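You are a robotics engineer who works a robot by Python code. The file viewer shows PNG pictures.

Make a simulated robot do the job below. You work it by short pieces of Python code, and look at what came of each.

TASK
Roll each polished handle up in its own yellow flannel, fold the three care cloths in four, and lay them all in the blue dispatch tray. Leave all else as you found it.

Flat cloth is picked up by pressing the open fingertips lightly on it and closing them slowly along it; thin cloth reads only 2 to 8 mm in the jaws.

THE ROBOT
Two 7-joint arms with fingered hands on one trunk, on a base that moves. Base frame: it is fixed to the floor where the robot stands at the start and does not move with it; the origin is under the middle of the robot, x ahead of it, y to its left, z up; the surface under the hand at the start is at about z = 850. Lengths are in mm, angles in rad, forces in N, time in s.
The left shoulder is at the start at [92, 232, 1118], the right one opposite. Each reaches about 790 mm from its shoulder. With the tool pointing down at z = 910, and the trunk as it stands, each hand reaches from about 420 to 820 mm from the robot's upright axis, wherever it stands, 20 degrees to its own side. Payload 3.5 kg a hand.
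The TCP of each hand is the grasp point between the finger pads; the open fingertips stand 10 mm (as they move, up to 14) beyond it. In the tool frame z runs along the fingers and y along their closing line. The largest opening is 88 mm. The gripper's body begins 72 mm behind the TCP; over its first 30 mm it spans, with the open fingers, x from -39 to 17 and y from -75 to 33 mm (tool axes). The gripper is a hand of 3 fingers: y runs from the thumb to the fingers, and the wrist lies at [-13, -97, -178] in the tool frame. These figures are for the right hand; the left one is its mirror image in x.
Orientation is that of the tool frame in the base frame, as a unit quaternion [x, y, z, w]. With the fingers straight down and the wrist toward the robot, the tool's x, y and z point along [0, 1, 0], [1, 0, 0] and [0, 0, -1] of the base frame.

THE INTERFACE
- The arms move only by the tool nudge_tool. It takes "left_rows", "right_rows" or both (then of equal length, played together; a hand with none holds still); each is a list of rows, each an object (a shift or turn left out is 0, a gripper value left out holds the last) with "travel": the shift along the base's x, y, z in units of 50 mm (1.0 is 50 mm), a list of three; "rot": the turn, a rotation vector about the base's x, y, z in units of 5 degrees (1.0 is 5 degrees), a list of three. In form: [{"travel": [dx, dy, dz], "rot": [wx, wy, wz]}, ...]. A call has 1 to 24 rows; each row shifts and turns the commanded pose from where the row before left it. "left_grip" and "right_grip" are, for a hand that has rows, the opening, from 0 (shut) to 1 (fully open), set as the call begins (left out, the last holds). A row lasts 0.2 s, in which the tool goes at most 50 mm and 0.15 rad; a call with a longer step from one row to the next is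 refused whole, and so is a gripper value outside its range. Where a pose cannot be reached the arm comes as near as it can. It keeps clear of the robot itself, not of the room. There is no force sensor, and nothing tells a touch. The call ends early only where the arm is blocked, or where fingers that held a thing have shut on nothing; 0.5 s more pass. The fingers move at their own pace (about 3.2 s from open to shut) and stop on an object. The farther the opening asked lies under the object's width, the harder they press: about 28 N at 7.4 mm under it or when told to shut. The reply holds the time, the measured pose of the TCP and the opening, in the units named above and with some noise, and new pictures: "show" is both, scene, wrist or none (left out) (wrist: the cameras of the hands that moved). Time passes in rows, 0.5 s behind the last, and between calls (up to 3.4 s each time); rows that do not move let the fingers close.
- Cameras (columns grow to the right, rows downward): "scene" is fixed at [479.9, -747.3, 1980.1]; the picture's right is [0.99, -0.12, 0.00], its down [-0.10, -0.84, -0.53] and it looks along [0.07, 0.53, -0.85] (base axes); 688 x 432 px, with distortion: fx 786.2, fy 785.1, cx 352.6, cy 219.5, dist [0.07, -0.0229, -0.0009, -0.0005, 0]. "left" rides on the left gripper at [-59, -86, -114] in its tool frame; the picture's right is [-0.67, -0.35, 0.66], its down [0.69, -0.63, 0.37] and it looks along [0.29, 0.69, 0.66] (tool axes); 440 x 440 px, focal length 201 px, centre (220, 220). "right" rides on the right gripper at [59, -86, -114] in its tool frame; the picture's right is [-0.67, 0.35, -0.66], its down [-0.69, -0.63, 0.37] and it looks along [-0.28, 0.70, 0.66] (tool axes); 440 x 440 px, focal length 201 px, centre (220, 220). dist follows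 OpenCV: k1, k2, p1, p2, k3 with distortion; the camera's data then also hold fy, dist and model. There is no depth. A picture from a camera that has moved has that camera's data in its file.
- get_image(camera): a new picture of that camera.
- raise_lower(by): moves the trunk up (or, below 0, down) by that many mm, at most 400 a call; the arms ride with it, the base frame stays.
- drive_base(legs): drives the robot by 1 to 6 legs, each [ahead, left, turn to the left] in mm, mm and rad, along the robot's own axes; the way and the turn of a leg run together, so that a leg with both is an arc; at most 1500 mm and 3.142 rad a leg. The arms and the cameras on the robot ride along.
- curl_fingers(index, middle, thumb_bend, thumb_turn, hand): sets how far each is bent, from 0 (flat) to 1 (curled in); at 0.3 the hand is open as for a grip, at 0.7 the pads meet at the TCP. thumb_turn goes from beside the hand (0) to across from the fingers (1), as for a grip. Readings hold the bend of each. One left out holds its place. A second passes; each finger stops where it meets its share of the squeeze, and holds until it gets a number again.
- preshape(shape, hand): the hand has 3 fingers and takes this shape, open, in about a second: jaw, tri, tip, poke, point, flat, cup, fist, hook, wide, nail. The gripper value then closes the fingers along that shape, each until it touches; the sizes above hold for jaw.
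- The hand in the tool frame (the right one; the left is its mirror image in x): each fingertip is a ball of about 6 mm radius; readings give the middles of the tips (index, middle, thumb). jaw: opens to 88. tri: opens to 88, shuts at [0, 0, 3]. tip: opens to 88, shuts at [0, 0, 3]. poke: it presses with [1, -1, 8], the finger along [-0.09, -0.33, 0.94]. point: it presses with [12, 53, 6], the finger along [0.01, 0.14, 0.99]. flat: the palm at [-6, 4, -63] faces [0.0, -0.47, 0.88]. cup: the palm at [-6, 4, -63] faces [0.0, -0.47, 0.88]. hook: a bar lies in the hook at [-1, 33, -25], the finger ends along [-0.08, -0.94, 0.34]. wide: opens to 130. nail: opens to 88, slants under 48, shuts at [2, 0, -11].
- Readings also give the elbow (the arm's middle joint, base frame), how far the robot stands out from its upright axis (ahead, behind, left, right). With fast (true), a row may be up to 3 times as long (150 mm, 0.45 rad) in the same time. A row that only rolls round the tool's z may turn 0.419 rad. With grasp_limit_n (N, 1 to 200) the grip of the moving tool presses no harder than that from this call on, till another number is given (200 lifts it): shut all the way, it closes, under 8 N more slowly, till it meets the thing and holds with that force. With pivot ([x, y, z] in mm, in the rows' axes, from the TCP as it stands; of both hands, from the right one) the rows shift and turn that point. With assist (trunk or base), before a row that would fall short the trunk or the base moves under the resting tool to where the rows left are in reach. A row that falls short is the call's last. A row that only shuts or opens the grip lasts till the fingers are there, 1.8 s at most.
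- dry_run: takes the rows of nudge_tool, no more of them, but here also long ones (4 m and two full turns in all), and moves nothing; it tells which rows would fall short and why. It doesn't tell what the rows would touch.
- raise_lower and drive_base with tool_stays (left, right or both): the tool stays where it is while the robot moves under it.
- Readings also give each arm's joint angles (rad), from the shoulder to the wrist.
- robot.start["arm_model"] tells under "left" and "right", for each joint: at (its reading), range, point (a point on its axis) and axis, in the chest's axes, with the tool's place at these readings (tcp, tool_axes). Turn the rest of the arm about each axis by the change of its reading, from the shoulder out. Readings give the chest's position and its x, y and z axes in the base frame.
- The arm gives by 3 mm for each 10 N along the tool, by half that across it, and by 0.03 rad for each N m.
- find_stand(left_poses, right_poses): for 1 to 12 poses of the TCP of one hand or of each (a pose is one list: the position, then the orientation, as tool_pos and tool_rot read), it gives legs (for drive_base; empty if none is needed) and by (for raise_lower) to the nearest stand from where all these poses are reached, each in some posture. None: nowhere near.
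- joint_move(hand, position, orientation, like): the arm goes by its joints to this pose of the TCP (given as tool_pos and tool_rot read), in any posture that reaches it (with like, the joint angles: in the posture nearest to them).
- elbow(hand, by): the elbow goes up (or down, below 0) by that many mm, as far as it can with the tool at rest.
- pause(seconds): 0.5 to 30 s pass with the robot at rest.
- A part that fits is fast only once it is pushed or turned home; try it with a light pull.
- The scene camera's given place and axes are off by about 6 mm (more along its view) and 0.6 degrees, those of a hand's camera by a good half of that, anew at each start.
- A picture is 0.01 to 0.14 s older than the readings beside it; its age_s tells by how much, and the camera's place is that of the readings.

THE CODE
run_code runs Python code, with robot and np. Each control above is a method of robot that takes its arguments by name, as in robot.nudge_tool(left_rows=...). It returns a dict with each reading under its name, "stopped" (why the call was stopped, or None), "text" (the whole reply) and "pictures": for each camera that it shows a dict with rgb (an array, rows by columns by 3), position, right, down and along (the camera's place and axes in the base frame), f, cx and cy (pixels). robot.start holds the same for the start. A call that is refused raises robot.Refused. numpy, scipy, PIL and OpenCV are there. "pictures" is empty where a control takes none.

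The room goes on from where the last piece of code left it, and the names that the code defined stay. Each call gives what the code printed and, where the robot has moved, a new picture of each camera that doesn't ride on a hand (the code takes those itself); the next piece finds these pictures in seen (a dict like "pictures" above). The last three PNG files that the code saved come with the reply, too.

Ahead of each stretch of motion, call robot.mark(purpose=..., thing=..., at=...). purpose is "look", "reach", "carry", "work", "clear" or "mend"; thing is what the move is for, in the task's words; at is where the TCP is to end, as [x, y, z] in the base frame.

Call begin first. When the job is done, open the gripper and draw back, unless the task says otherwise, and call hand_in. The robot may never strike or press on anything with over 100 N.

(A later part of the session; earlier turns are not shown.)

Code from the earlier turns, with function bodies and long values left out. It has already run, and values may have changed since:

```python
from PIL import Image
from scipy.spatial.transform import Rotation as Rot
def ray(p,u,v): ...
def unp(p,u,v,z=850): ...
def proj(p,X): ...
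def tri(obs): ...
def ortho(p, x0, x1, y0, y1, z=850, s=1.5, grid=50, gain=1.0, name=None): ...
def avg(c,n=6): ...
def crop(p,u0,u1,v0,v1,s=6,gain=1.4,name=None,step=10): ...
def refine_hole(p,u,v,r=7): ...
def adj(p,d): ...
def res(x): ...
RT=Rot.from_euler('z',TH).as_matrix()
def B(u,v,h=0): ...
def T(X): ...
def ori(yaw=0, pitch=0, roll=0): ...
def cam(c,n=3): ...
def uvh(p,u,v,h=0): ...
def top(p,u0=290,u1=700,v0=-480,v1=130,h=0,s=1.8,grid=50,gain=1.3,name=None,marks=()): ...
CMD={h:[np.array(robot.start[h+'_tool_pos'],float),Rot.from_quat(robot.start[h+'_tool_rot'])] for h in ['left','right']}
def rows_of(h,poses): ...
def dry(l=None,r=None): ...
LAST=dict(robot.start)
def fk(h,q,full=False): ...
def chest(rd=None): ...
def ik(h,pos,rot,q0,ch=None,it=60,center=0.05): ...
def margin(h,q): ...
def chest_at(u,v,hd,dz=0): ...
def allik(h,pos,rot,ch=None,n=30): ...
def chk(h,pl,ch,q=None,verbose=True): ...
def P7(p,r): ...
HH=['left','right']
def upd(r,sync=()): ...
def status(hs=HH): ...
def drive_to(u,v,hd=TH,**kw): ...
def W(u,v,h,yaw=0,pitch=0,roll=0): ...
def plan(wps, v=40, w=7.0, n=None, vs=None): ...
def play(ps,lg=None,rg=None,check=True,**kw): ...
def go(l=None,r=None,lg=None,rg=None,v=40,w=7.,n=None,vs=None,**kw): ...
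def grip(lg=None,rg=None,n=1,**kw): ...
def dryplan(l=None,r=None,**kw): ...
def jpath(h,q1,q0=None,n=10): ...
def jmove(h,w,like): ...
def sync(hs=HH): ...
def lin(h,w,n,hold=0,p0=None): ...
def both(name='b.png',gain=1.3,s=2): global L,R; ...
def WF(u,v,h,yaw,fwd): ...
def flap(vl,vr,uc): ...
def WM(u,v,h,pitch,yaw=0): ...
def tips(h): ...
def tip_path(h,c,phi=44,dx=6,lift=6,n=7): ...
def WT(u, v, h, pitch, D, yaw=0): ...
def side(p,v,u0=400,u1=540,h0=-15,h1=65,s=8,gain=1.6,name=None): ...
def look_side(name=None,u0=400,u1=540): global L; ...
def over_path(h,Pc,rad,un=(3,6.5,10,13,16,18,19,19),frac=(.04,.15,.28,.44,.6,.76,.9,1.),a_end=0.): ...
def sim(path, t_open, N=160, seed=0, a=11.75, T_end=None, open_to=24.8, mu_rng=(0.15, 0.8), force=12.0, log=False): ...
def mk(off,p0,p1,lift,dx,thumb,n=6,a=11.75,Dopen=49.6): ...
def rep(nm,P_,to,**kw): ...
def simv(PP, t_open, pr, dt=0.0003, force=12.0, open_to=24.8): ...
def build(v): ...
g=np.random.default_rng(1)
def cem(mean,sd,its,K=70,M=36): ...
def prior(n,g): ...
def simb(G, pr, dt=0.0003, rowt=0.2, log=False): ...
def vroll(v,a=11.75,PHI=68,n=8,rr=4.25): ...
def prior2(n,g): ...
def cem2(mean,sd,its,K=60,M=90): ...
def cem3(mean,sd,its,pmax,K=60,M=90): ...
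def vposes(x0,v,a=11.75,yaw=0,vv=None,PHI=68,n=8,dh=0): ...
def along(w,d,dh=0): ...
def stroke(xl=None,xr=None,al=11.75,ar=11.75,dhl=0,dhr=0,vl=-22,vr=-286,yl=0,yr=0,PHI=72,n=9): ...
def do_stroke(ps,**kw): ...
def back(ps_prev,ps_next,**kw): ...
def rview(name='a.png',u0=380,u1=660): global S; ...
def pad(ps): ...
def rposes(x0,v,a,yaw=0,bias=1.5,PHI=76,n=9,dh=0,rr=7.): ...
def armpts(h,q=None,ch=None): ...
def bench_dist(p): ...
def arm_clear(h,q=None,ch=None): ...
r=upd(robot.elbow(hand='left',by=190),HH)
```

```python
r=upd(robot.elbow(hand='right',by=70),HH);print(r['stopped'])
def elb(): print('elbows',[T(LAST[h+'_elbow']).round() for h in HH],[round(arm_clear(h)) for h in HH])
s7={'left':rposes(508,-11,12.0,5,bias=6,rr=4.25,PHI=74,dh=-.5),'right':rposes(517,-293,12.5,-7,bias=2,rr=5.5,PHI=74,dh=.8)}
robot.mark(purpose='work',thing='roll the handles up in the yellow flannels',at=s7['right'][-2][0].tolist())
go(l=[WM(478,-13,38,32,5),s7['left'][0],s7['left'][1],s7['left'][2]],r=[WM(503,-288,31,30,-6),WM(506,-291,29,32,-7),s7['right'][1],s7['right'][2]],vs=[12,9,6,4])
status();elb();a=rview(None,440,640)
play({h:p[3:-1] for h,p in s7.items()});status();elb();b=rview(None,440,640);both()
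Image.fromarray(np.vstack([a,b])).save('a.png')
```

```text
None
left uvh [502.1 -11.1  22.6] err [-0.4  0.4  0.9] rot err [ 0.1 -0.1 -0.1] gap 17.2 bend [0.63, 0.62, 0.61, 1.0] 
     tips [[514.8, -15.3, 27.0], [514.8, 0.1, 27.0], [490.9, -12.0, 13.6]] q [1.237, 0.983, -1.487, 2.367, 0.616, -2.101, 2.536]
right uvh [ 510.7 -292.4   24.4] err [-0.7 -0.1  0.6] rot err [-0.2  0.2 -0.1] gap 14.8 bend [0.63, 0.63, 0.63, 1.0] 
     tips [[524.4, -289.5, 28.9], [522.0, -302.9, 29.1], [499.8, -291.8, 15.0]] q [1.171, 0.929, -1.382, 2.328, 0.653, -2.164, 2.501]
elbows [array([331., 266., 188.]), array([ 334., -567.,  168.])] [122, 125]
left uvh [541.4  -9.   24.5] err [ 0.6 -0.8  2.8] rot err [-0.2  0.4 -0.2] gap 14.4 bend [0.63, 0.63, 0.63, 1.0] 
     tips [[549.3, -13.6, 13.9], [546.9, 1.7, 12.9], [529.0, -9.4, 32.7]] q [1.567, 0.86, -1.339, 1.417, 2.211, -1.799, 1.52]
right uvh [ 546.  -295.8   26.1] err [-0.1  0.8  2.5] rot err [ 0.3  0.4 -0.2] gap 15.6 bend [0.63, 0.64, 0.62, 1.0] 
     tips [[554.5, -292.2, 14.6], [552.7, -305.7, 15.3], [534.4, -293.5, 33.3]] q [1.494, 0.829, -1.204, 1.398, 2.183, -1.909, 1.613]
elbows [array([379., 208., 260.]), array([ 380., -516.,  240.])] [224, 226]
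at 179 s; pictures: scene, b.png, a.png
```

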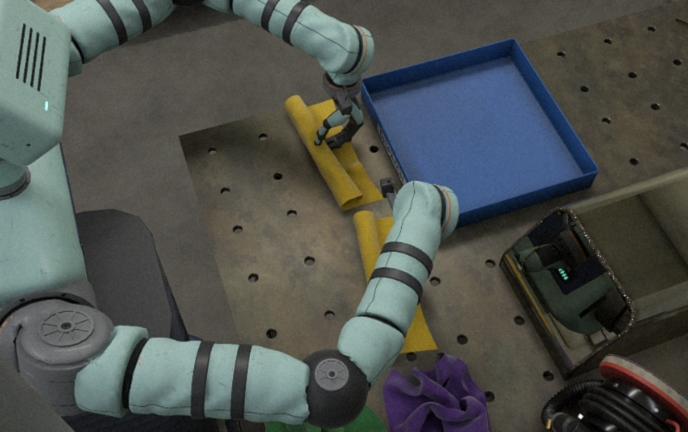

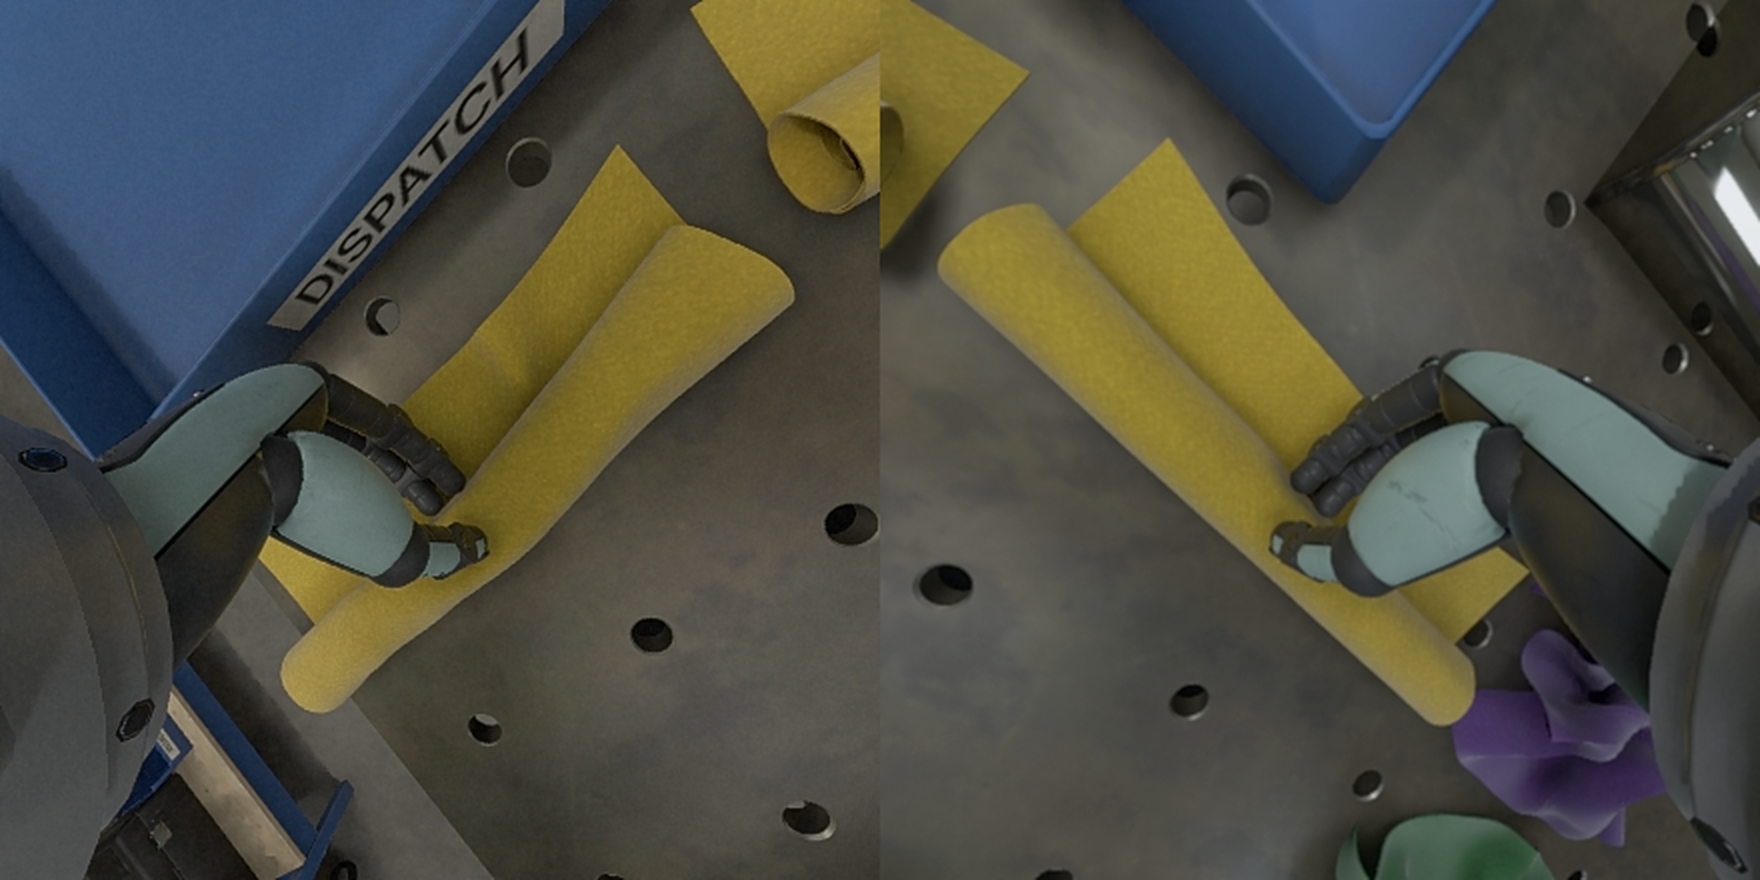

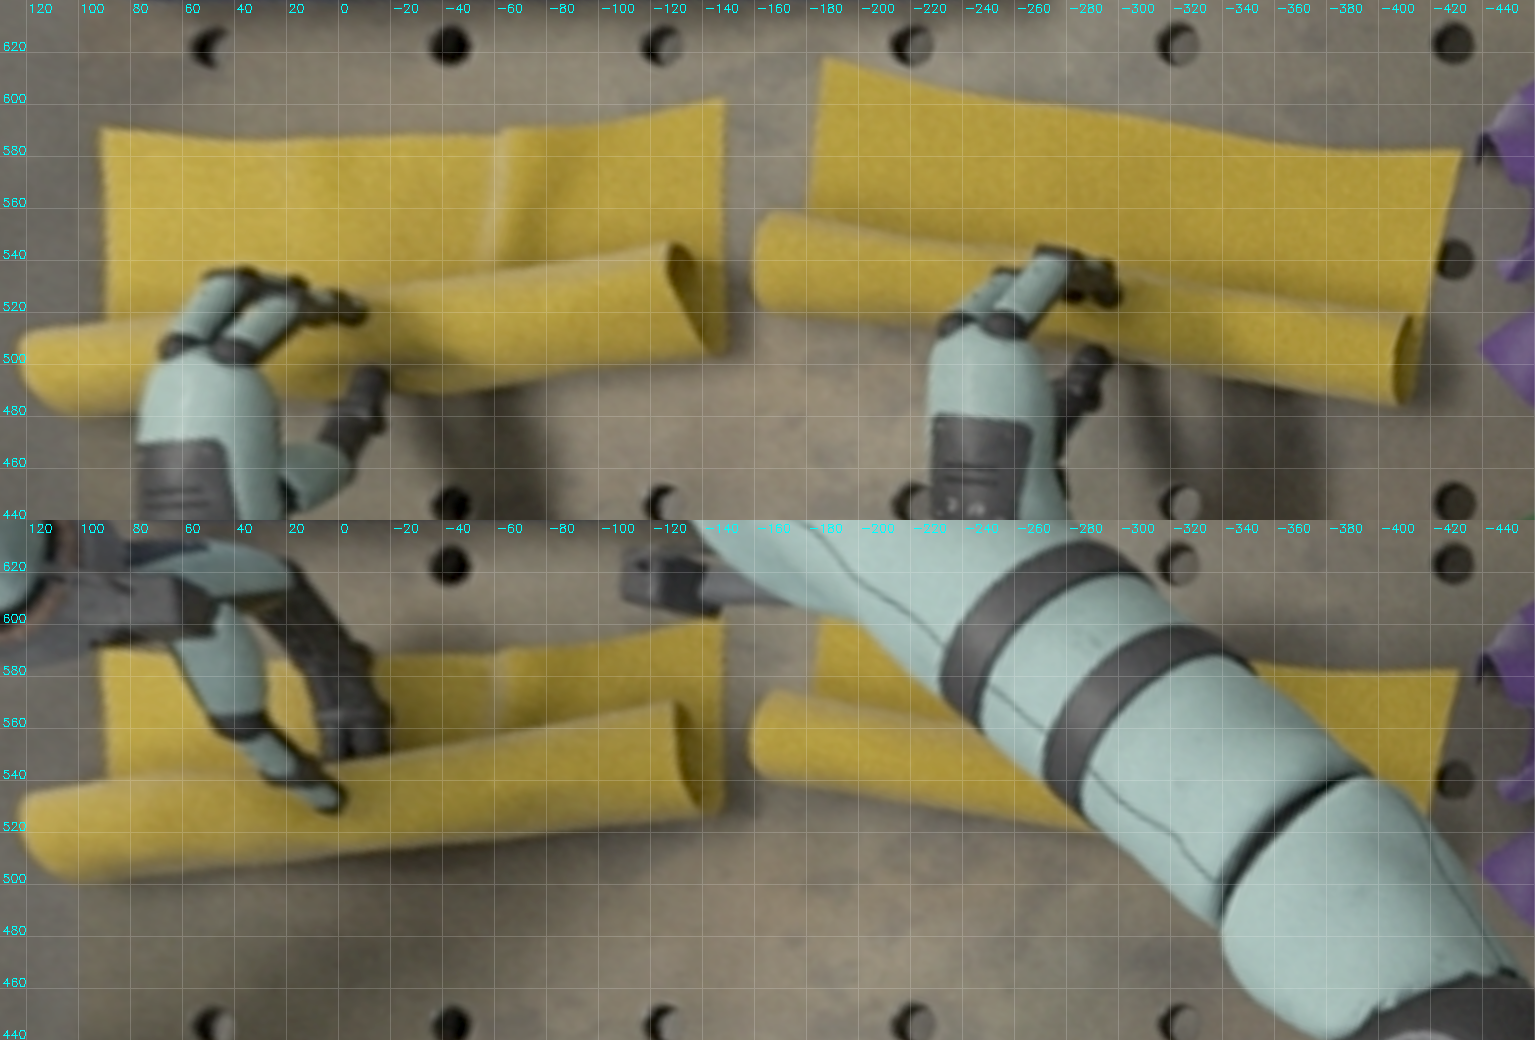

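```python
def extend(ps,d=3.5,pitch=-3):
    out={}
    for h,p in ps.items():
        e=p[-2];f=e[1].apply([0,1,0])*[1,1,0];f/=np.linalg.norm(f)
        n=(e[0]+f*d+[0,0,-.5],e[1]*Rot.from_euler('x',-pitch,degrees=True))
        out[h]=p[:-1]+[n,(n[0]+f*3+[0,0,9],n[1])]
    return out
e7=extend(s7);print(RT.T@e7['left'][-2][1].apply([0,0,1]),RT.T@s7['left'][-2][1].apply([0,0,1]))
s8={'left':rposes(532,-9,12.4,5,bias=5,rr=4.6,PHI=76,dh=-.3),'right':rposes(539,-296,12.7,-7,bias=3,rr=5.5,PHI=76,dh=.8)}
b=plan(back(e7,s8),v=12,w=7.5) if False else None
w={h:[e7[h][-2]]+back(e7,s8)[h] for h in HH}
play(plan(w,vs=[4,9,12,12],w=7.5));elb();rview();both()
```

```text
[-0.7  -0.06 -0.71] [-0.66 -0.06 -0.75]
elbows [array([335., 266., 206.]), array([ 338., -570.,  186.])] [138, 140]
at 183 s; pictures: scene, a.png, b.png
```

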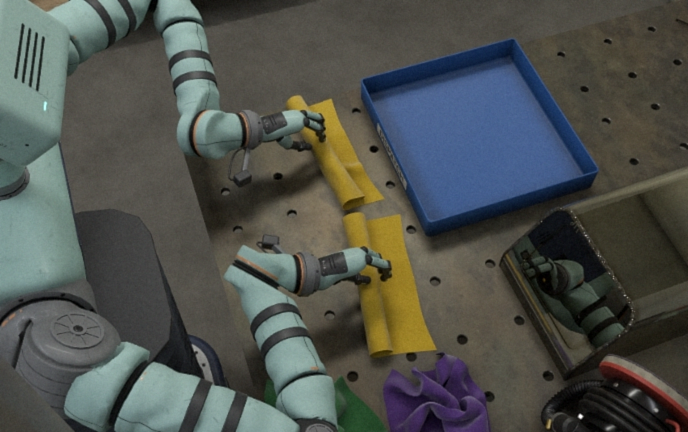

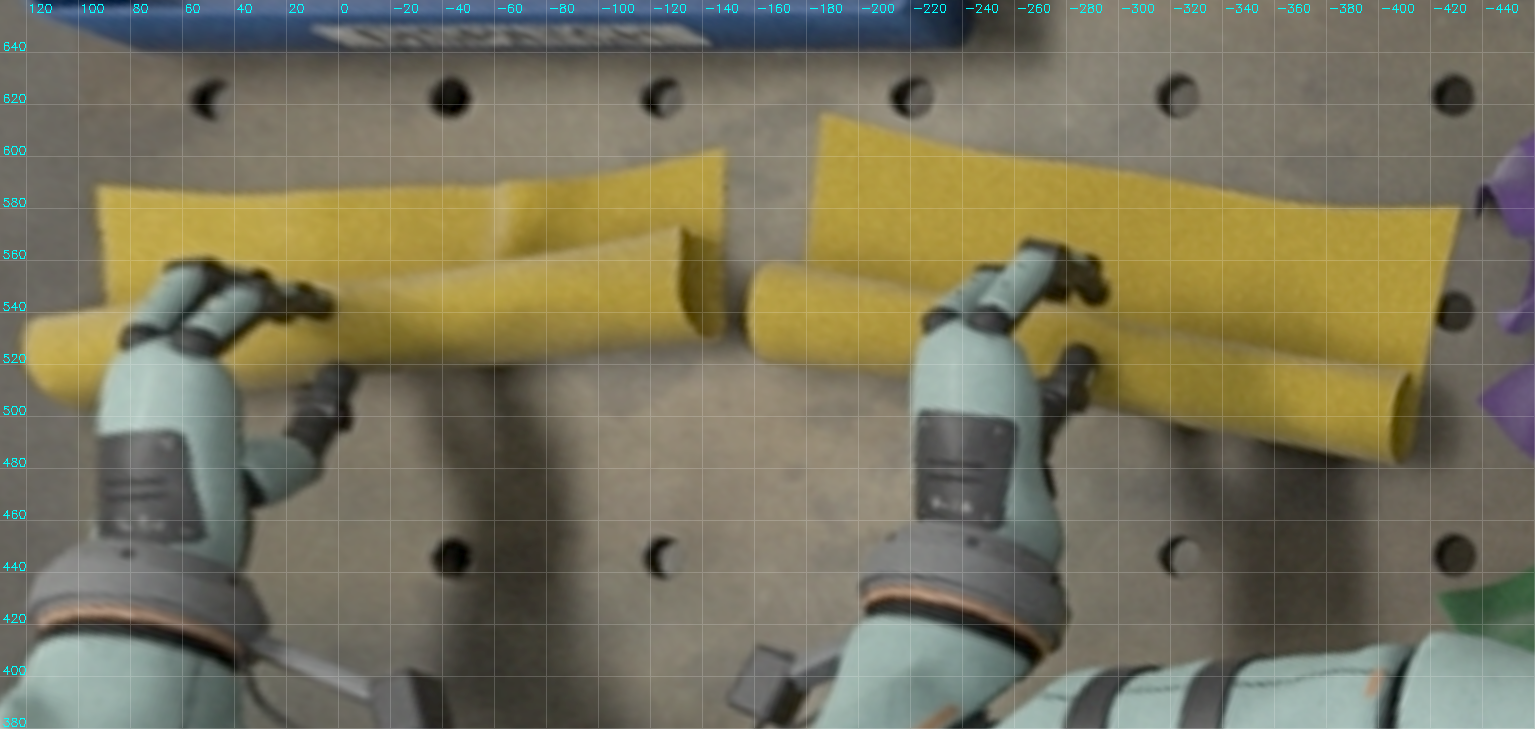

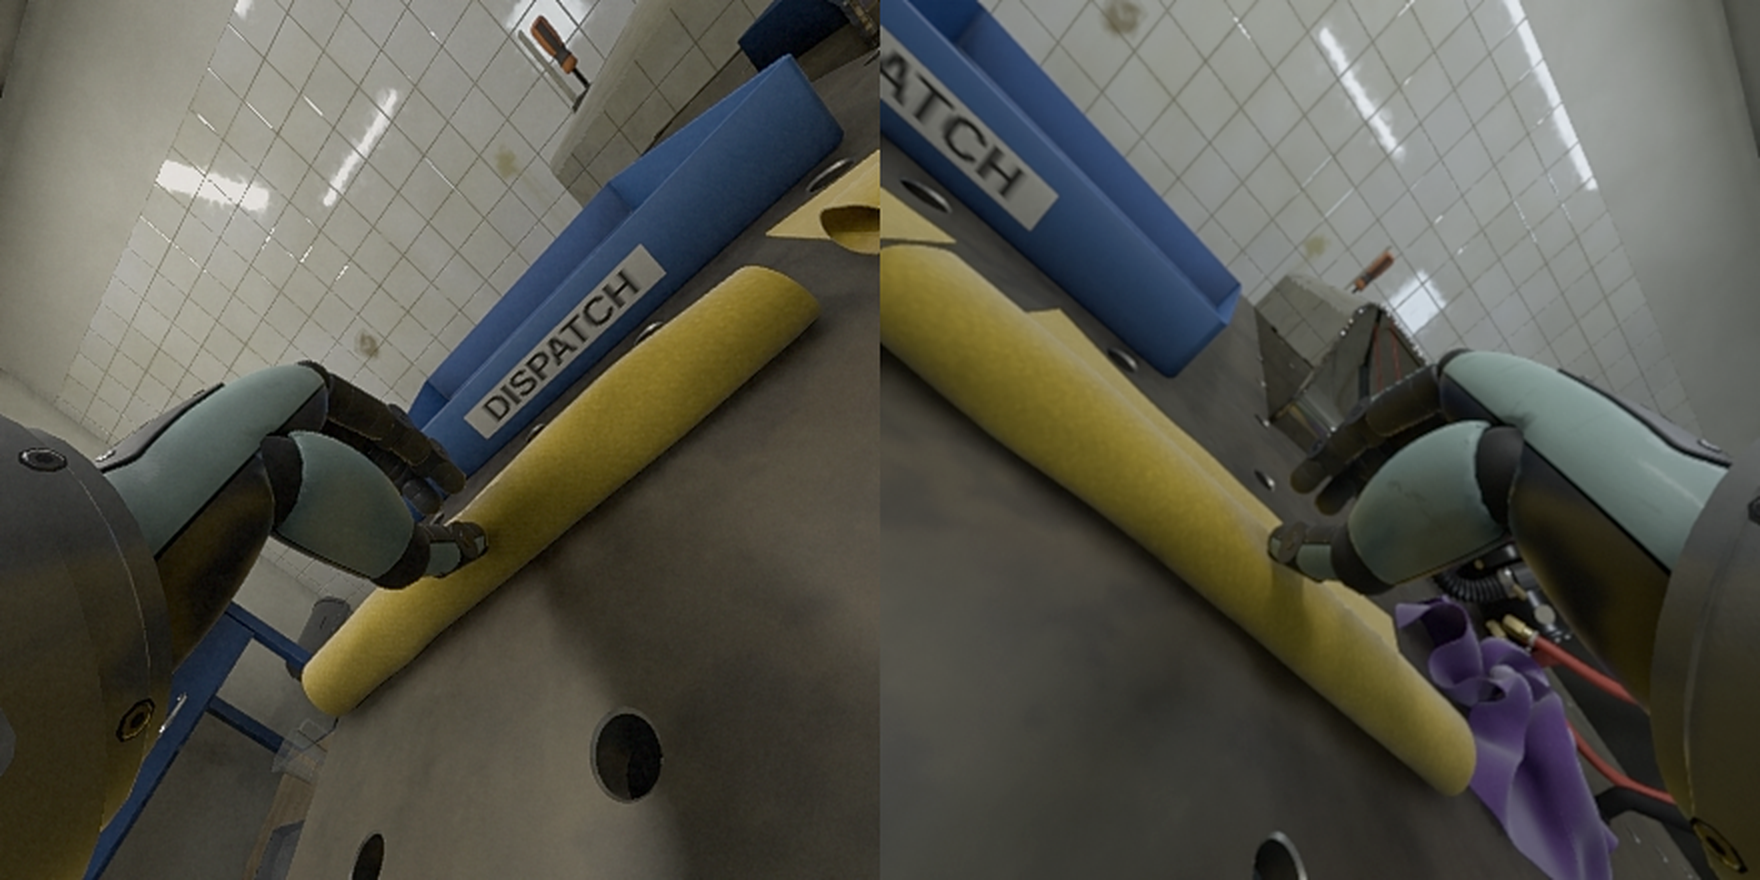

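```python
def back(ps_prev,ps_next,**kw):
    w={}
    for h in ps_next:
        n0=ps_next[h][0];up=ps_prev[h][-1]
        mid=((up[0]+n0[0])/2+[0,0,15],Rot.concatenate([up[1],n0[1]]).mean())
        w[h]=[(up[0]+[0,0,3],up[1]),mid,(n0[0]+[0,0,11],n0[1])]
    return w
s8={'left':rposes(534,-8,12.4,5,bias=5,rr=4.6,PHI=76,dh=0),'right':rposes(519,-298,12.7,-7,bias=8,rr=4.8,PHI=78,dh=.8)}
robot.mark(purpose='work',thing='roll the handles up in the yellow flannels',at=s8['right'][-2][0].tolist())
a=plan({'left':[(s8['left'][0][0]+[0,0,4],s8['left'][0][1])]+s8['left'][:3],'right':[(s8['right'][0][0]+[0,0,10],s8['right'][0][1])]+s8['right'][:3]},vs=[10,9,6,4])
play({h:a[h]+s8[h][3:-1] for h in HH});status();elb();both('c.png')
s9={'left':rposes(558,-6,12.7,5,bias=5,rr=5,PHI=76,dh=0),'right':rposes(545,-301,12.9,-7,bias=8,rr=5,PHI=78,dh=.8)}
play(plan(back(s8,s9),v=12,w=7.5));elb();rview();
```

```text
Traceback (most recent call last):
  File "code63", line 12, in <module>
    play({h:a[h]+s8[h][3:-1] for h in HH});status();elb();both('c.png')
    ~~~~^^^^^^^^^^^^^^^^^^^^^^^^^^^^^^^^^^
  File "code11", line 40, in play
    r=upd(robot.nudge_tool(**k,**kw))
          ~~~~~~~~~~~~~~~~^^^^^^^^^^
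Refused: row 8 steps farther than a row can; nothing moved
at 183 s; pictures: scene
```

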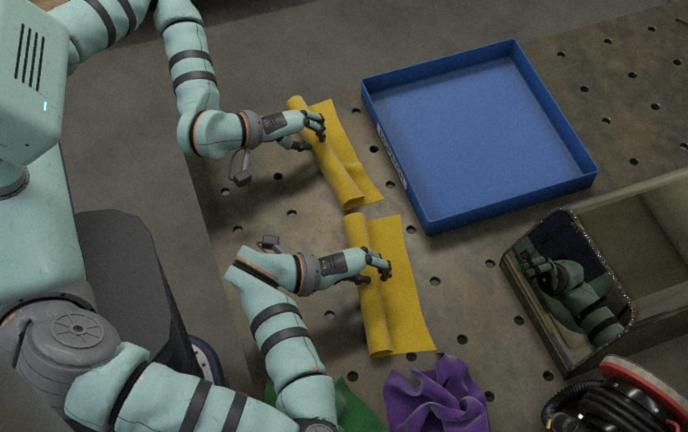

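```python
s8={'left':rposes(534,-8,12.4,5,bias=5,rr=4.6,PHI=76,dh=0,n=10),'right':rposes(519,-298,12.7,-7,bias=8,rr=4.8,PHI=78,dh=.8,n=10)}
a=plan({'left':[(s8['left'][0][0]+[0,0,5],s8['left'][0][1]),(s8['left'][0][0]+[0,0,3],s8['left'][0][1])]+s8['left'][:3],
        'right':[(CMD['right'][0]+[-2,0,9],CMD['right'][1]),(s8['right'][0][0]+[0,0,12],s8['right'][0][1])]+s8['right'][:3]},vs=[10,12,9,6,4])
play({h:a[h]+s8[h][3:-1] for h in HH});status();elb();both('c.png')
s9={'left':rposes(558,-6,12.7,5,bias=5,rr=5,PHI=76,dh=0),'right':rposes(545,-301,12.9,-7,bias=8,rr=5,PHI=78,dh=.8)}
play(plan(back(s8,s9),v=12,w=7.5));elb();rview();
```

```text
left uvh [567.9  -4.7  22.4] err [0.7 0.4 0.1] rot err [ 0.2  0.2 -0.1] gap 15.8 bend [0.63, 0.63, 0.63, 1.0] 
     tips [[575.9, -8.8, 11.4], [574.3, 4.8, 10.6], [556.4, -5.9, 30.0]] q [1.606, 0.785, -1.386, 1.216, 2.272, -1.817, 1.407]
right uvh [ 557.  -302.4   23.2] err [0.7 0.2 0.1] rot err [ 0.2  0.2 -0. ] gap 14.3 bend [0.63, 0.63, 0.63, 1.0] 
     tips [[565.5, -298.8, 11.8], [562.1, -311.6, 10.8], [545.8, -300.9, 32.2]] q [1.518, 0.791, -1.241, 1.26, 2.26, -1.937, 1.532]
elbows [array([388., 186., 262.]), array([ 386., -503.,  242.])] [221, 220]
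elbows [array([343., 263., 230.]), array([ 338., -573.,  196.])] [142, 145]
at 190 s; pictures: scene, c.png, a.png
```

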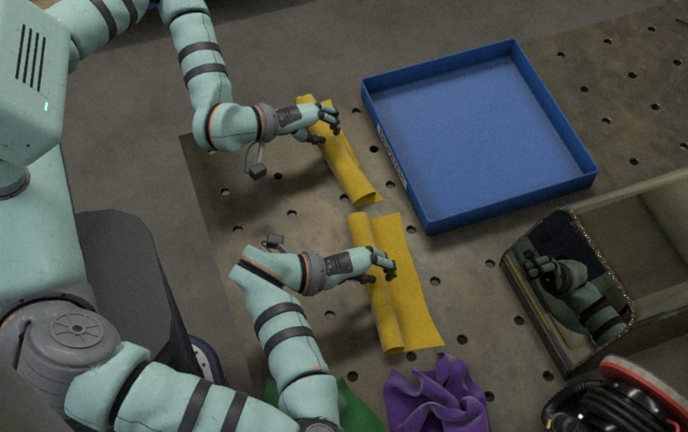

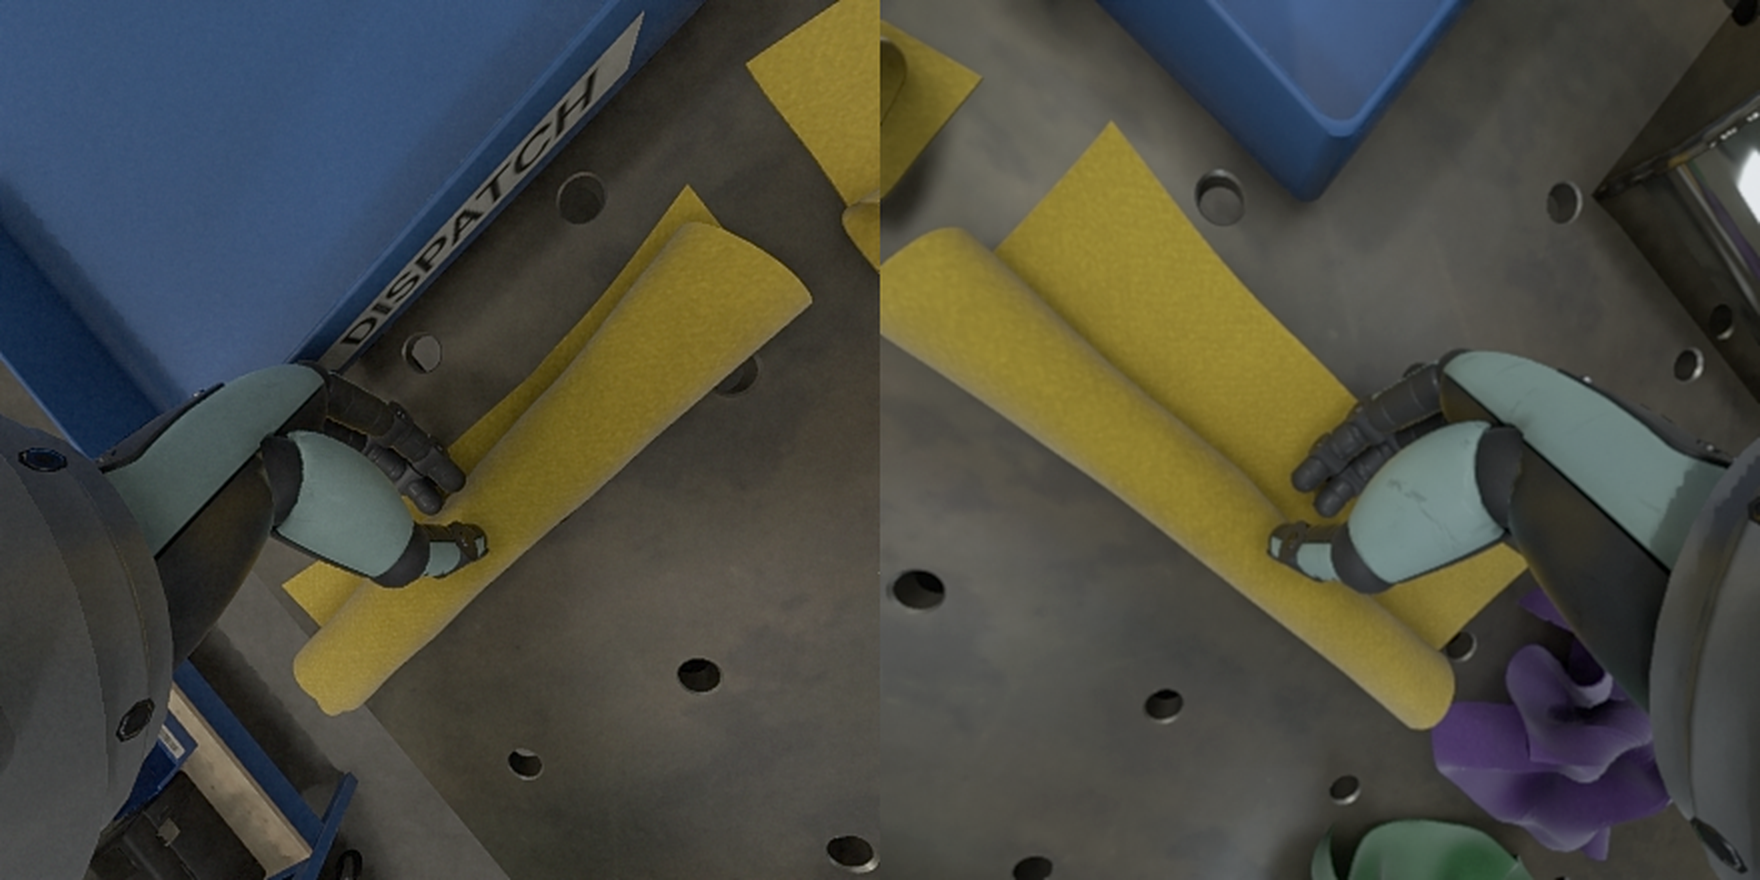

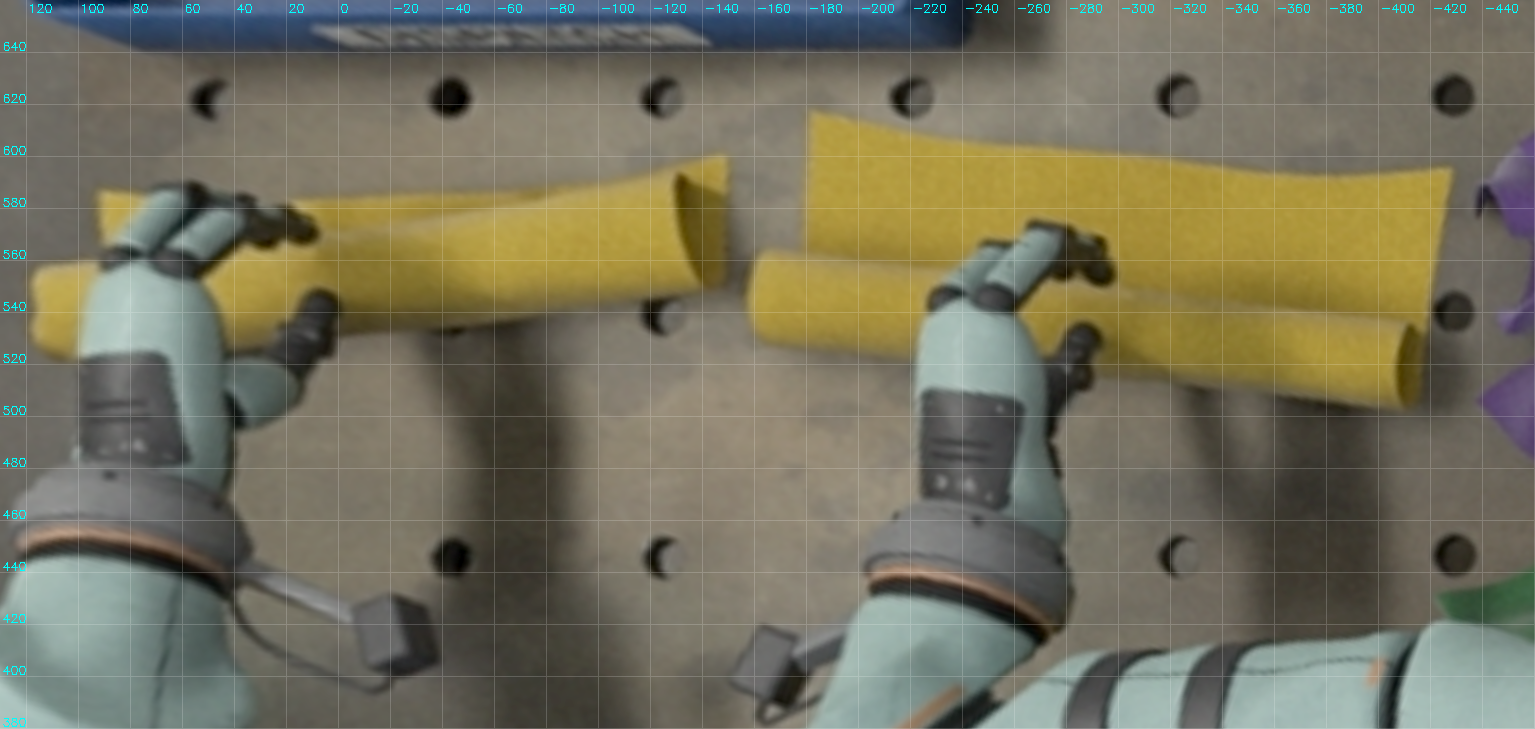

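```python
def cposes(x0,v,yaw=0,a=13.3,rr=8.5,bias=1.5,PHI=84,n=10,dh=0):
    vv=np.array([-16.8,.3,6.2,16.2,0,bias,-.5,0,.3])
    G=vroll(vv,a=a,PHI=PHI,n=n,rr=rr);d=G[:,1]-G[:,0];M=G.mean(1);p=np.degrees(np.arctan2(d[:,1],d[:,0]))
    c,s=np.cos(np.radians(yaw)),np.sin(np.radians(yaw))
    return [WM(x0+m[0]*c,v+m[0]*s,m[1]+dh,q,yaw) for m,q in zip(M,p)]
s9={'right':cposes(531,-297,-4.5,dh=-1.5)}
ar_=plan({'right':[(s9['right'][0][0]+[0,0,11],s9['right'][0][1])]+s9['right'][:3]},vs=[10,9,6,4])['right']+s9['right'][3:-1]
al_=plan({'left':[WM(549,-8,50,18,6),WM(552,-9,42,3,6),WM(552,-9,14.5,2,6)]},n=len(ar_),vs=[3,3,8])['left']
robot.mark(purpose='work',thing='roll the handles up in the yellow flannels',at=ar_[-1][0].tolist())
play({'left':al_,'right':ar_},lg=46);status();both('c.png')
s10={'right':cposes(553,-299,-4.5,dh=-1.5)}
br=plan(back(s9,s10),v=12,w=7.5)['right']
play(pad({'left':[tuple(CMD['left'])],'right':br}),lg=0,grasp_limit_n=12)
status();elb()
f,t=tips('left');print((f+t)/2,np.linalg.norm(f-t))
rview();
```

```text
left uvh [551.1  -8.2  17.2] err [-0.8  0.8 -0.3] rot err [-0.  0.  0.] gap 44.3 bend [0.49, 0.49, 0.51, 1.0] 
     tips [[580.5, -10.1, 15.4], [578.6, 4.3, 14.9], [522.0, -10.3, 14.3]] q [1.499, 1.035, -1.417, 2.04, 1.223, -1.571, 2.072]
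right uvh [ 564.6 -298.7   24.5] err [0.7 0.9 3.8] rot err [0.4 0.2 0.3] gap 16.2 bend [0.64, 0.63, 0.62, 1.0] 
     tips [[570.6, -293.9, 12.4], [570.7, -308.2, 11.5], [552.9, -298.2, 35.2]] q [1.585, 0.719, -1.34, 1.086, 2.381, -1.955, 1.401]
left uvh [551.6  -8.5  17.3] err [-0.3  0.5 -0.2] rot err [0.2 0.  0. ] gap 17.0 bend [0.62, 0.63, 0.56, 1.0] 
     tips [[564.9, -11.7, 14.0], [564.8, 2.8, 13.6], [527.9, -9.7, 14.2]] q [1.499, 1.035, -1.417, 2.037, 1.223, -1.569, 2.068]
right uvh [ 540.6 -297.9   43.1] err [-0.4  0.2  0.6] rot err [-0.   0.3  0.3] gap 15.0 bend [0.63, 0.64, 0.63, 1.0] 
     tips [[553.6, -293.6, 47.5], [553.0, -307.5, 48.5], [529.8, -297.2, 33.8]] q [1.306, 1.007, -1.459, 2.29, 0.595, -1.96, 2.449]
elbows [array([350., 257., 260.]), array([ 340., -576.,  208.])] [194, 138]
[546.38  -7.08  14.  ] 37.31095683576057
at 198 s; pictures: scene, c.png, a.png
```

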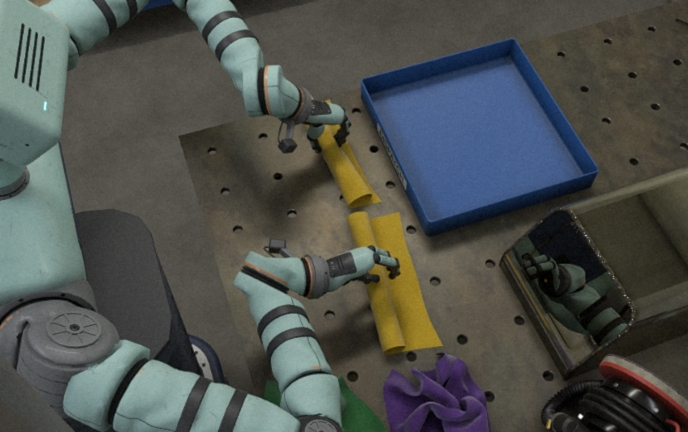

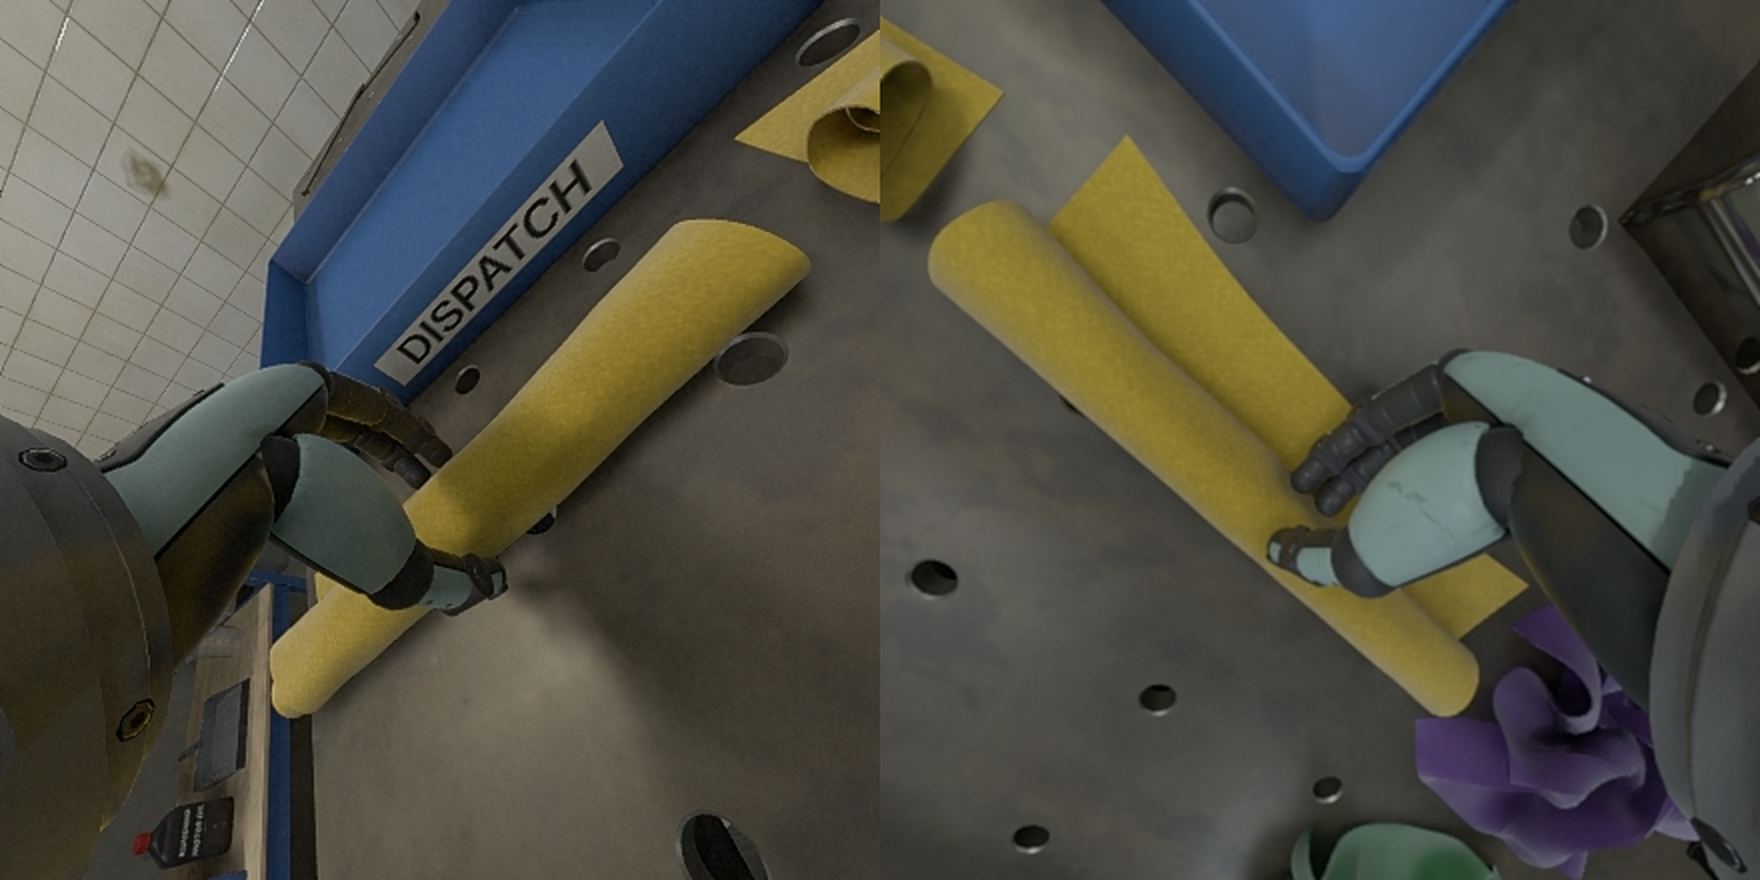

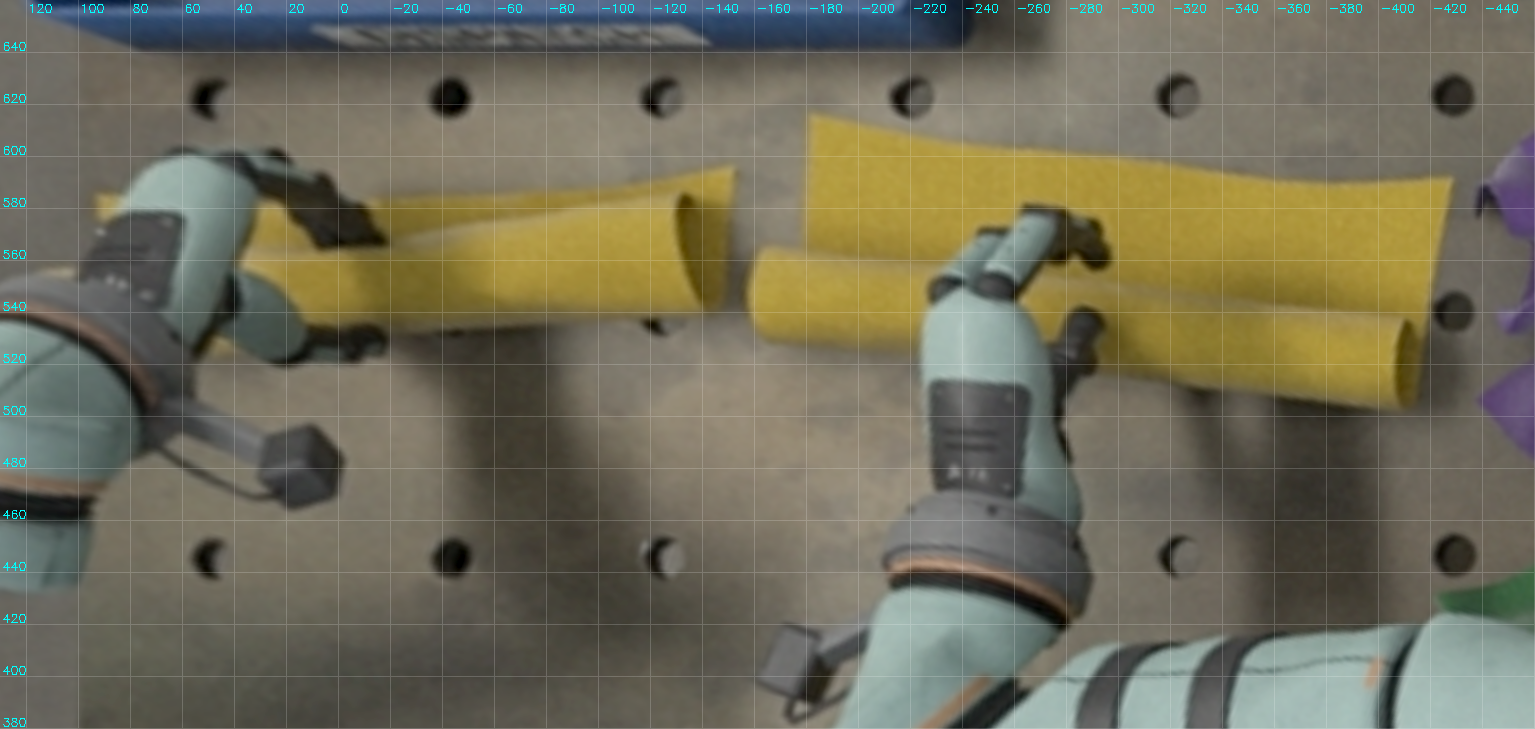

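```python
def prior3(n,g):
    aa=g.uniform(12.2,13.8,n)
    return dict(mu=np.exp(g.uniform(np.log(.08),np.log(.35),n)),r=aa-g.uniform(6,8.5,n),m=g.uniform(.1,.45,n),ez=g.uniform(-1.5,1.5,n),ex=g.uniform(-3.5,3.5,n),aa=aa,spring=g.uniform(0,.6,n),k=g.uniform(1.5,3.3,n))
vr=lambda v:vroll(v,a=13,PHI=76,n=9,rr=5.8)
def cem4(mean,sd,its,K=60,M=100):
    for it in range(its):
        V=mean+sd*g.standard_normal((K,len(mean)));V[0]=mean
        V[:,1]=np.maximum(V[:,1],V[:,3]-(V[:,2]-V[:,0])*np.tan(np.radians(38)));Gs=np.array([vr(v) for v in V])
        pr={k:np.tile(v,K) for k,v in prior3(M,g).items()}
        th,x,fm=simb(np.repeat(Gs,M,0),pr,rowt=.13);ok=(np.abs(th-90)<20).reshape(K,M).mean(1);fm=fm.reshape(K,M).mean(1);dx=np.abs(x-24).reshape(K,M).mean(1)
        sc=ok-.006*np.maximum(0,fm-10)-.05*np.maximum(0,10.5-Gs[:,:,1,1].min(1))-.006*dx;el=np.argsort(-sc)[:10];print(it,'ok %.2f f %.0f dx %.1f'%(ok[0],fm[0],dx[0]),ok[el[:3]])
        mean=V[el].mean(0);sd=.6*sd+.4*V[el].std(0)+.03
    return mean,sd
pr=prior3(600,g)
for nm,G in [('last',vroll(np.array([-16.8,.3,6.2,16.2,0,1.5,-.5,0,.3]),a=13.3,PHI=84,n=10,rr=8.5)-[0,1.5]),('bias8',vroll(np.array([-15.4,.7,7.4,15.4,0,8,-.8,0,.3]),a=12.7,PHI=78,n=10,rr=4.8)+[0,.8]),('bias2',vroll(np.array([-15.4,.7,7.4,15.4,0,2,-.8,0,.3]),a=12.5,PHI=74,n=9,rr=5.5)+[0,.8])]:
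    th,x,fm=simb(np.repeat(G[None],600,0),pr,rowt=.13);print(nm,(np.abs(th-90)<20).mean())
m4,s4_=cem4(np.array([-17,0,9.5,16,0,5,-1,0,.5]),np.array([1.2,2,2,1.2,1.5,2,.8,.8,.8]),10);print(m4)
G=vr(m4);d=G[:,1]-G[:,0];print(G.reshape(len(G),4),np.hypot(*d.T)[0],np.degrees(np.arctan2(d[:,1],d[:,0])))
th,x,fm=simb(np.repeat(G[None],600,0),pr,log=True);print((np.abs(th-90)<20).mean())
```

```text
last 0.9666666666666667
bias8 0.9233333333333333
bias2 0.9383333333333334
0 ok 0.88 f 9 dx 3.8 [0.96 0.94 0.93]
1 ok 0.97 f 10 dx 3.3 [0.97 0.97 0.97]
2 ok 0.93 f 11 dx 4.9 [0.98 0.98 0.97]
3 ok 0.99 f 12 dx 4.9 [0.99 0.98 0.97]
4 ok 0.98 f 12 dx 3.8 [0.99 1.   0.98]
5 ok 0.97 f 12 dx 2.9 [0.99 0.99 0.97]
6 ok 0.98 f 12 dx 2.3 [0.99 0.98 0.98]
7 ok 0.93 f 11 dx 2.6 [0.97 0.97 0.96]
8 ok 1.00 f 13 dx 3.0 [1. 1. 1.]
9 ok 0.97 f 13 dx 3.3 [1.   0.99 1.  ]
[-16.6    0.4    6.02  14.87   2.82   9.15  -2.12  -1.19   0.24]
[[-21.6   22.4    1.02  36.87]
 [-19.6   16.9    3.02  31.37]
 [-16.6   13.4    6.02  27.87]
 [-13.59  15.87  10.91  26.86]
 [-10.09  18.11  15.76  25.38]
 [ -6.15  20.96  20.49  24.35]
 [ -1.65  23.75  25.19  23.19]
 [  3.42  26.11  29.89  21.62]
 [  8.75  28.08  34.28  19.74]
 [ 14.29  29.57  38.32  17.58]
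 [ 19.96  30.55  41.96  15.16]
 [ 25.66  30.98  45.17  12.53]
 [ 28.66  38.98  48.17  20.53]] 26.85144483667203 [ 32.59  32.59  32.59  24.15  15.7    7.26  -1.19  -9.63 -18.08 -26.52 -34.96 -43.41 -43.41]
0.0 [0. 0. 0.] [0. 0. 0.] 0.0
0.2 [0. 0. 1.] [0. 0. 2.] 1.0
0.4 [1. 2. 3.] [0. 2. 4.] 8.0
0.6 [ 2.  5. 13.] [2. 5. 7.] 10.0
0.8 [ 3. 15. 24.] [ 5.  7. 10.] 13.0
1.0 [14. 26. 35.] [ 8. 10. 13.] 14.0
1.2 [26. 39. 47.] [11. 13. 16.] 13.0
1.4 [47. 54. 60.] [13. 16. 19.] 11.0
1.6 [64. 69. 73.] [16. 19. 21.] 8.0
1.8 [78. 84. 90.] [17. 20. 24.] 5.0
2.0 [89. 90. 90.] [18. 21. 25.] 3.0
2.2 [90. 90. 91.] [18. 22. 25.] 2.0
2.4 [90. 90. 90.] [17. 21. 25.] 0.0
2.6 [90. 90. 90.] [17. 21. 25.] 0.0
0.985
at 198 s; pictures: none, as the robot has not moved
```

```python
def lposes(x0,v,yaw=0,dh=0,ext=True):
    G=list(vroll(np.array([-16.6,.4,6.3,15.2,1.5,4,-1.,-.3,.3]),a=13,PHI=76,n=9,rr=5.8)[:-1]+[0,dh])
    D=np.hypot(*(G[-1][1]-G[-1][0]));t=G[-1][0]
    if ext:
        for dx,dz,p in [(5,.2,-44),(10,-.8,-42),(15,-3,-37),(19,-5.5,-31)]:
            a=t+[dx,dz];G.append(np.array([a,a+D*np.array([np.cos(np.radians(p)),np.sin(np.radians(p))])]))
    G.append(G[-1]+[5,10]);G=np.array(G);d=G[:,1]-G[:,0];M=G.mean(1);p=np.degrees(np.arctan2(d[:,1],d[:,0]))
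    c,s=np.cos(np.radians(yaw)),np.sin(np.radians(yaw))
    return [WM(x0+m[0]*c,v+m[0]*s,m[1],q,yaw) for m,q in zip(M,p)]
s10={'right':lposes(532,-292,-4.5)}
ar_=plan({'right':[(s10['right'][0][0]+[0,0,11],s10['right'][0][1])]+s10['right'][:3]},vs=[10,9,6,4])['right']+s10['right'][3:-1]
al_=plan({'left':[(CMD['left'][0]+RT@np.array([-52,-8,1.5]),ori(2,2))]},n=8)['left']
robot.mark(purpose='work',thing='roll the handles up in the yellow flannels',at=ar_[-1][0].tolist())
play(pad({'left':al_,'right':ar_}));status();both('c.png');rview();
```

```text
left uvh [499.7 -16.4  19.3] err [-0.2  0.6  0.3] rot err [-0.1  0.  -0.1] gap 16.6 bend [0.62, 0.63, 0.56, 1.0] 
     tips [[513.5, -21.1, 15.3], [513.7, -6.0, 15.6], [477.1, -16.8, 16.3]] q [1.501, 1.082, -1.447, 2.241, 1.21, -1.635, 2.173]
right uvh [ 585.4 -295.    23.5] err [0.8 1.1 2.4] rot err [0.3 0.5 0.2] gap 13.6 bend [0.63, 0.63, 0.64, 1.0] 
     tips [[596.0, -291.3, 13.7], [595.0, -304.4, 13.8], [577.0, -294.0, 26.1]] q [1.571, 0.827, -1.318, 1.367, 2.007, -1.688, 1.468]
at 204 s; pictures: scene, c.png, a.png
```

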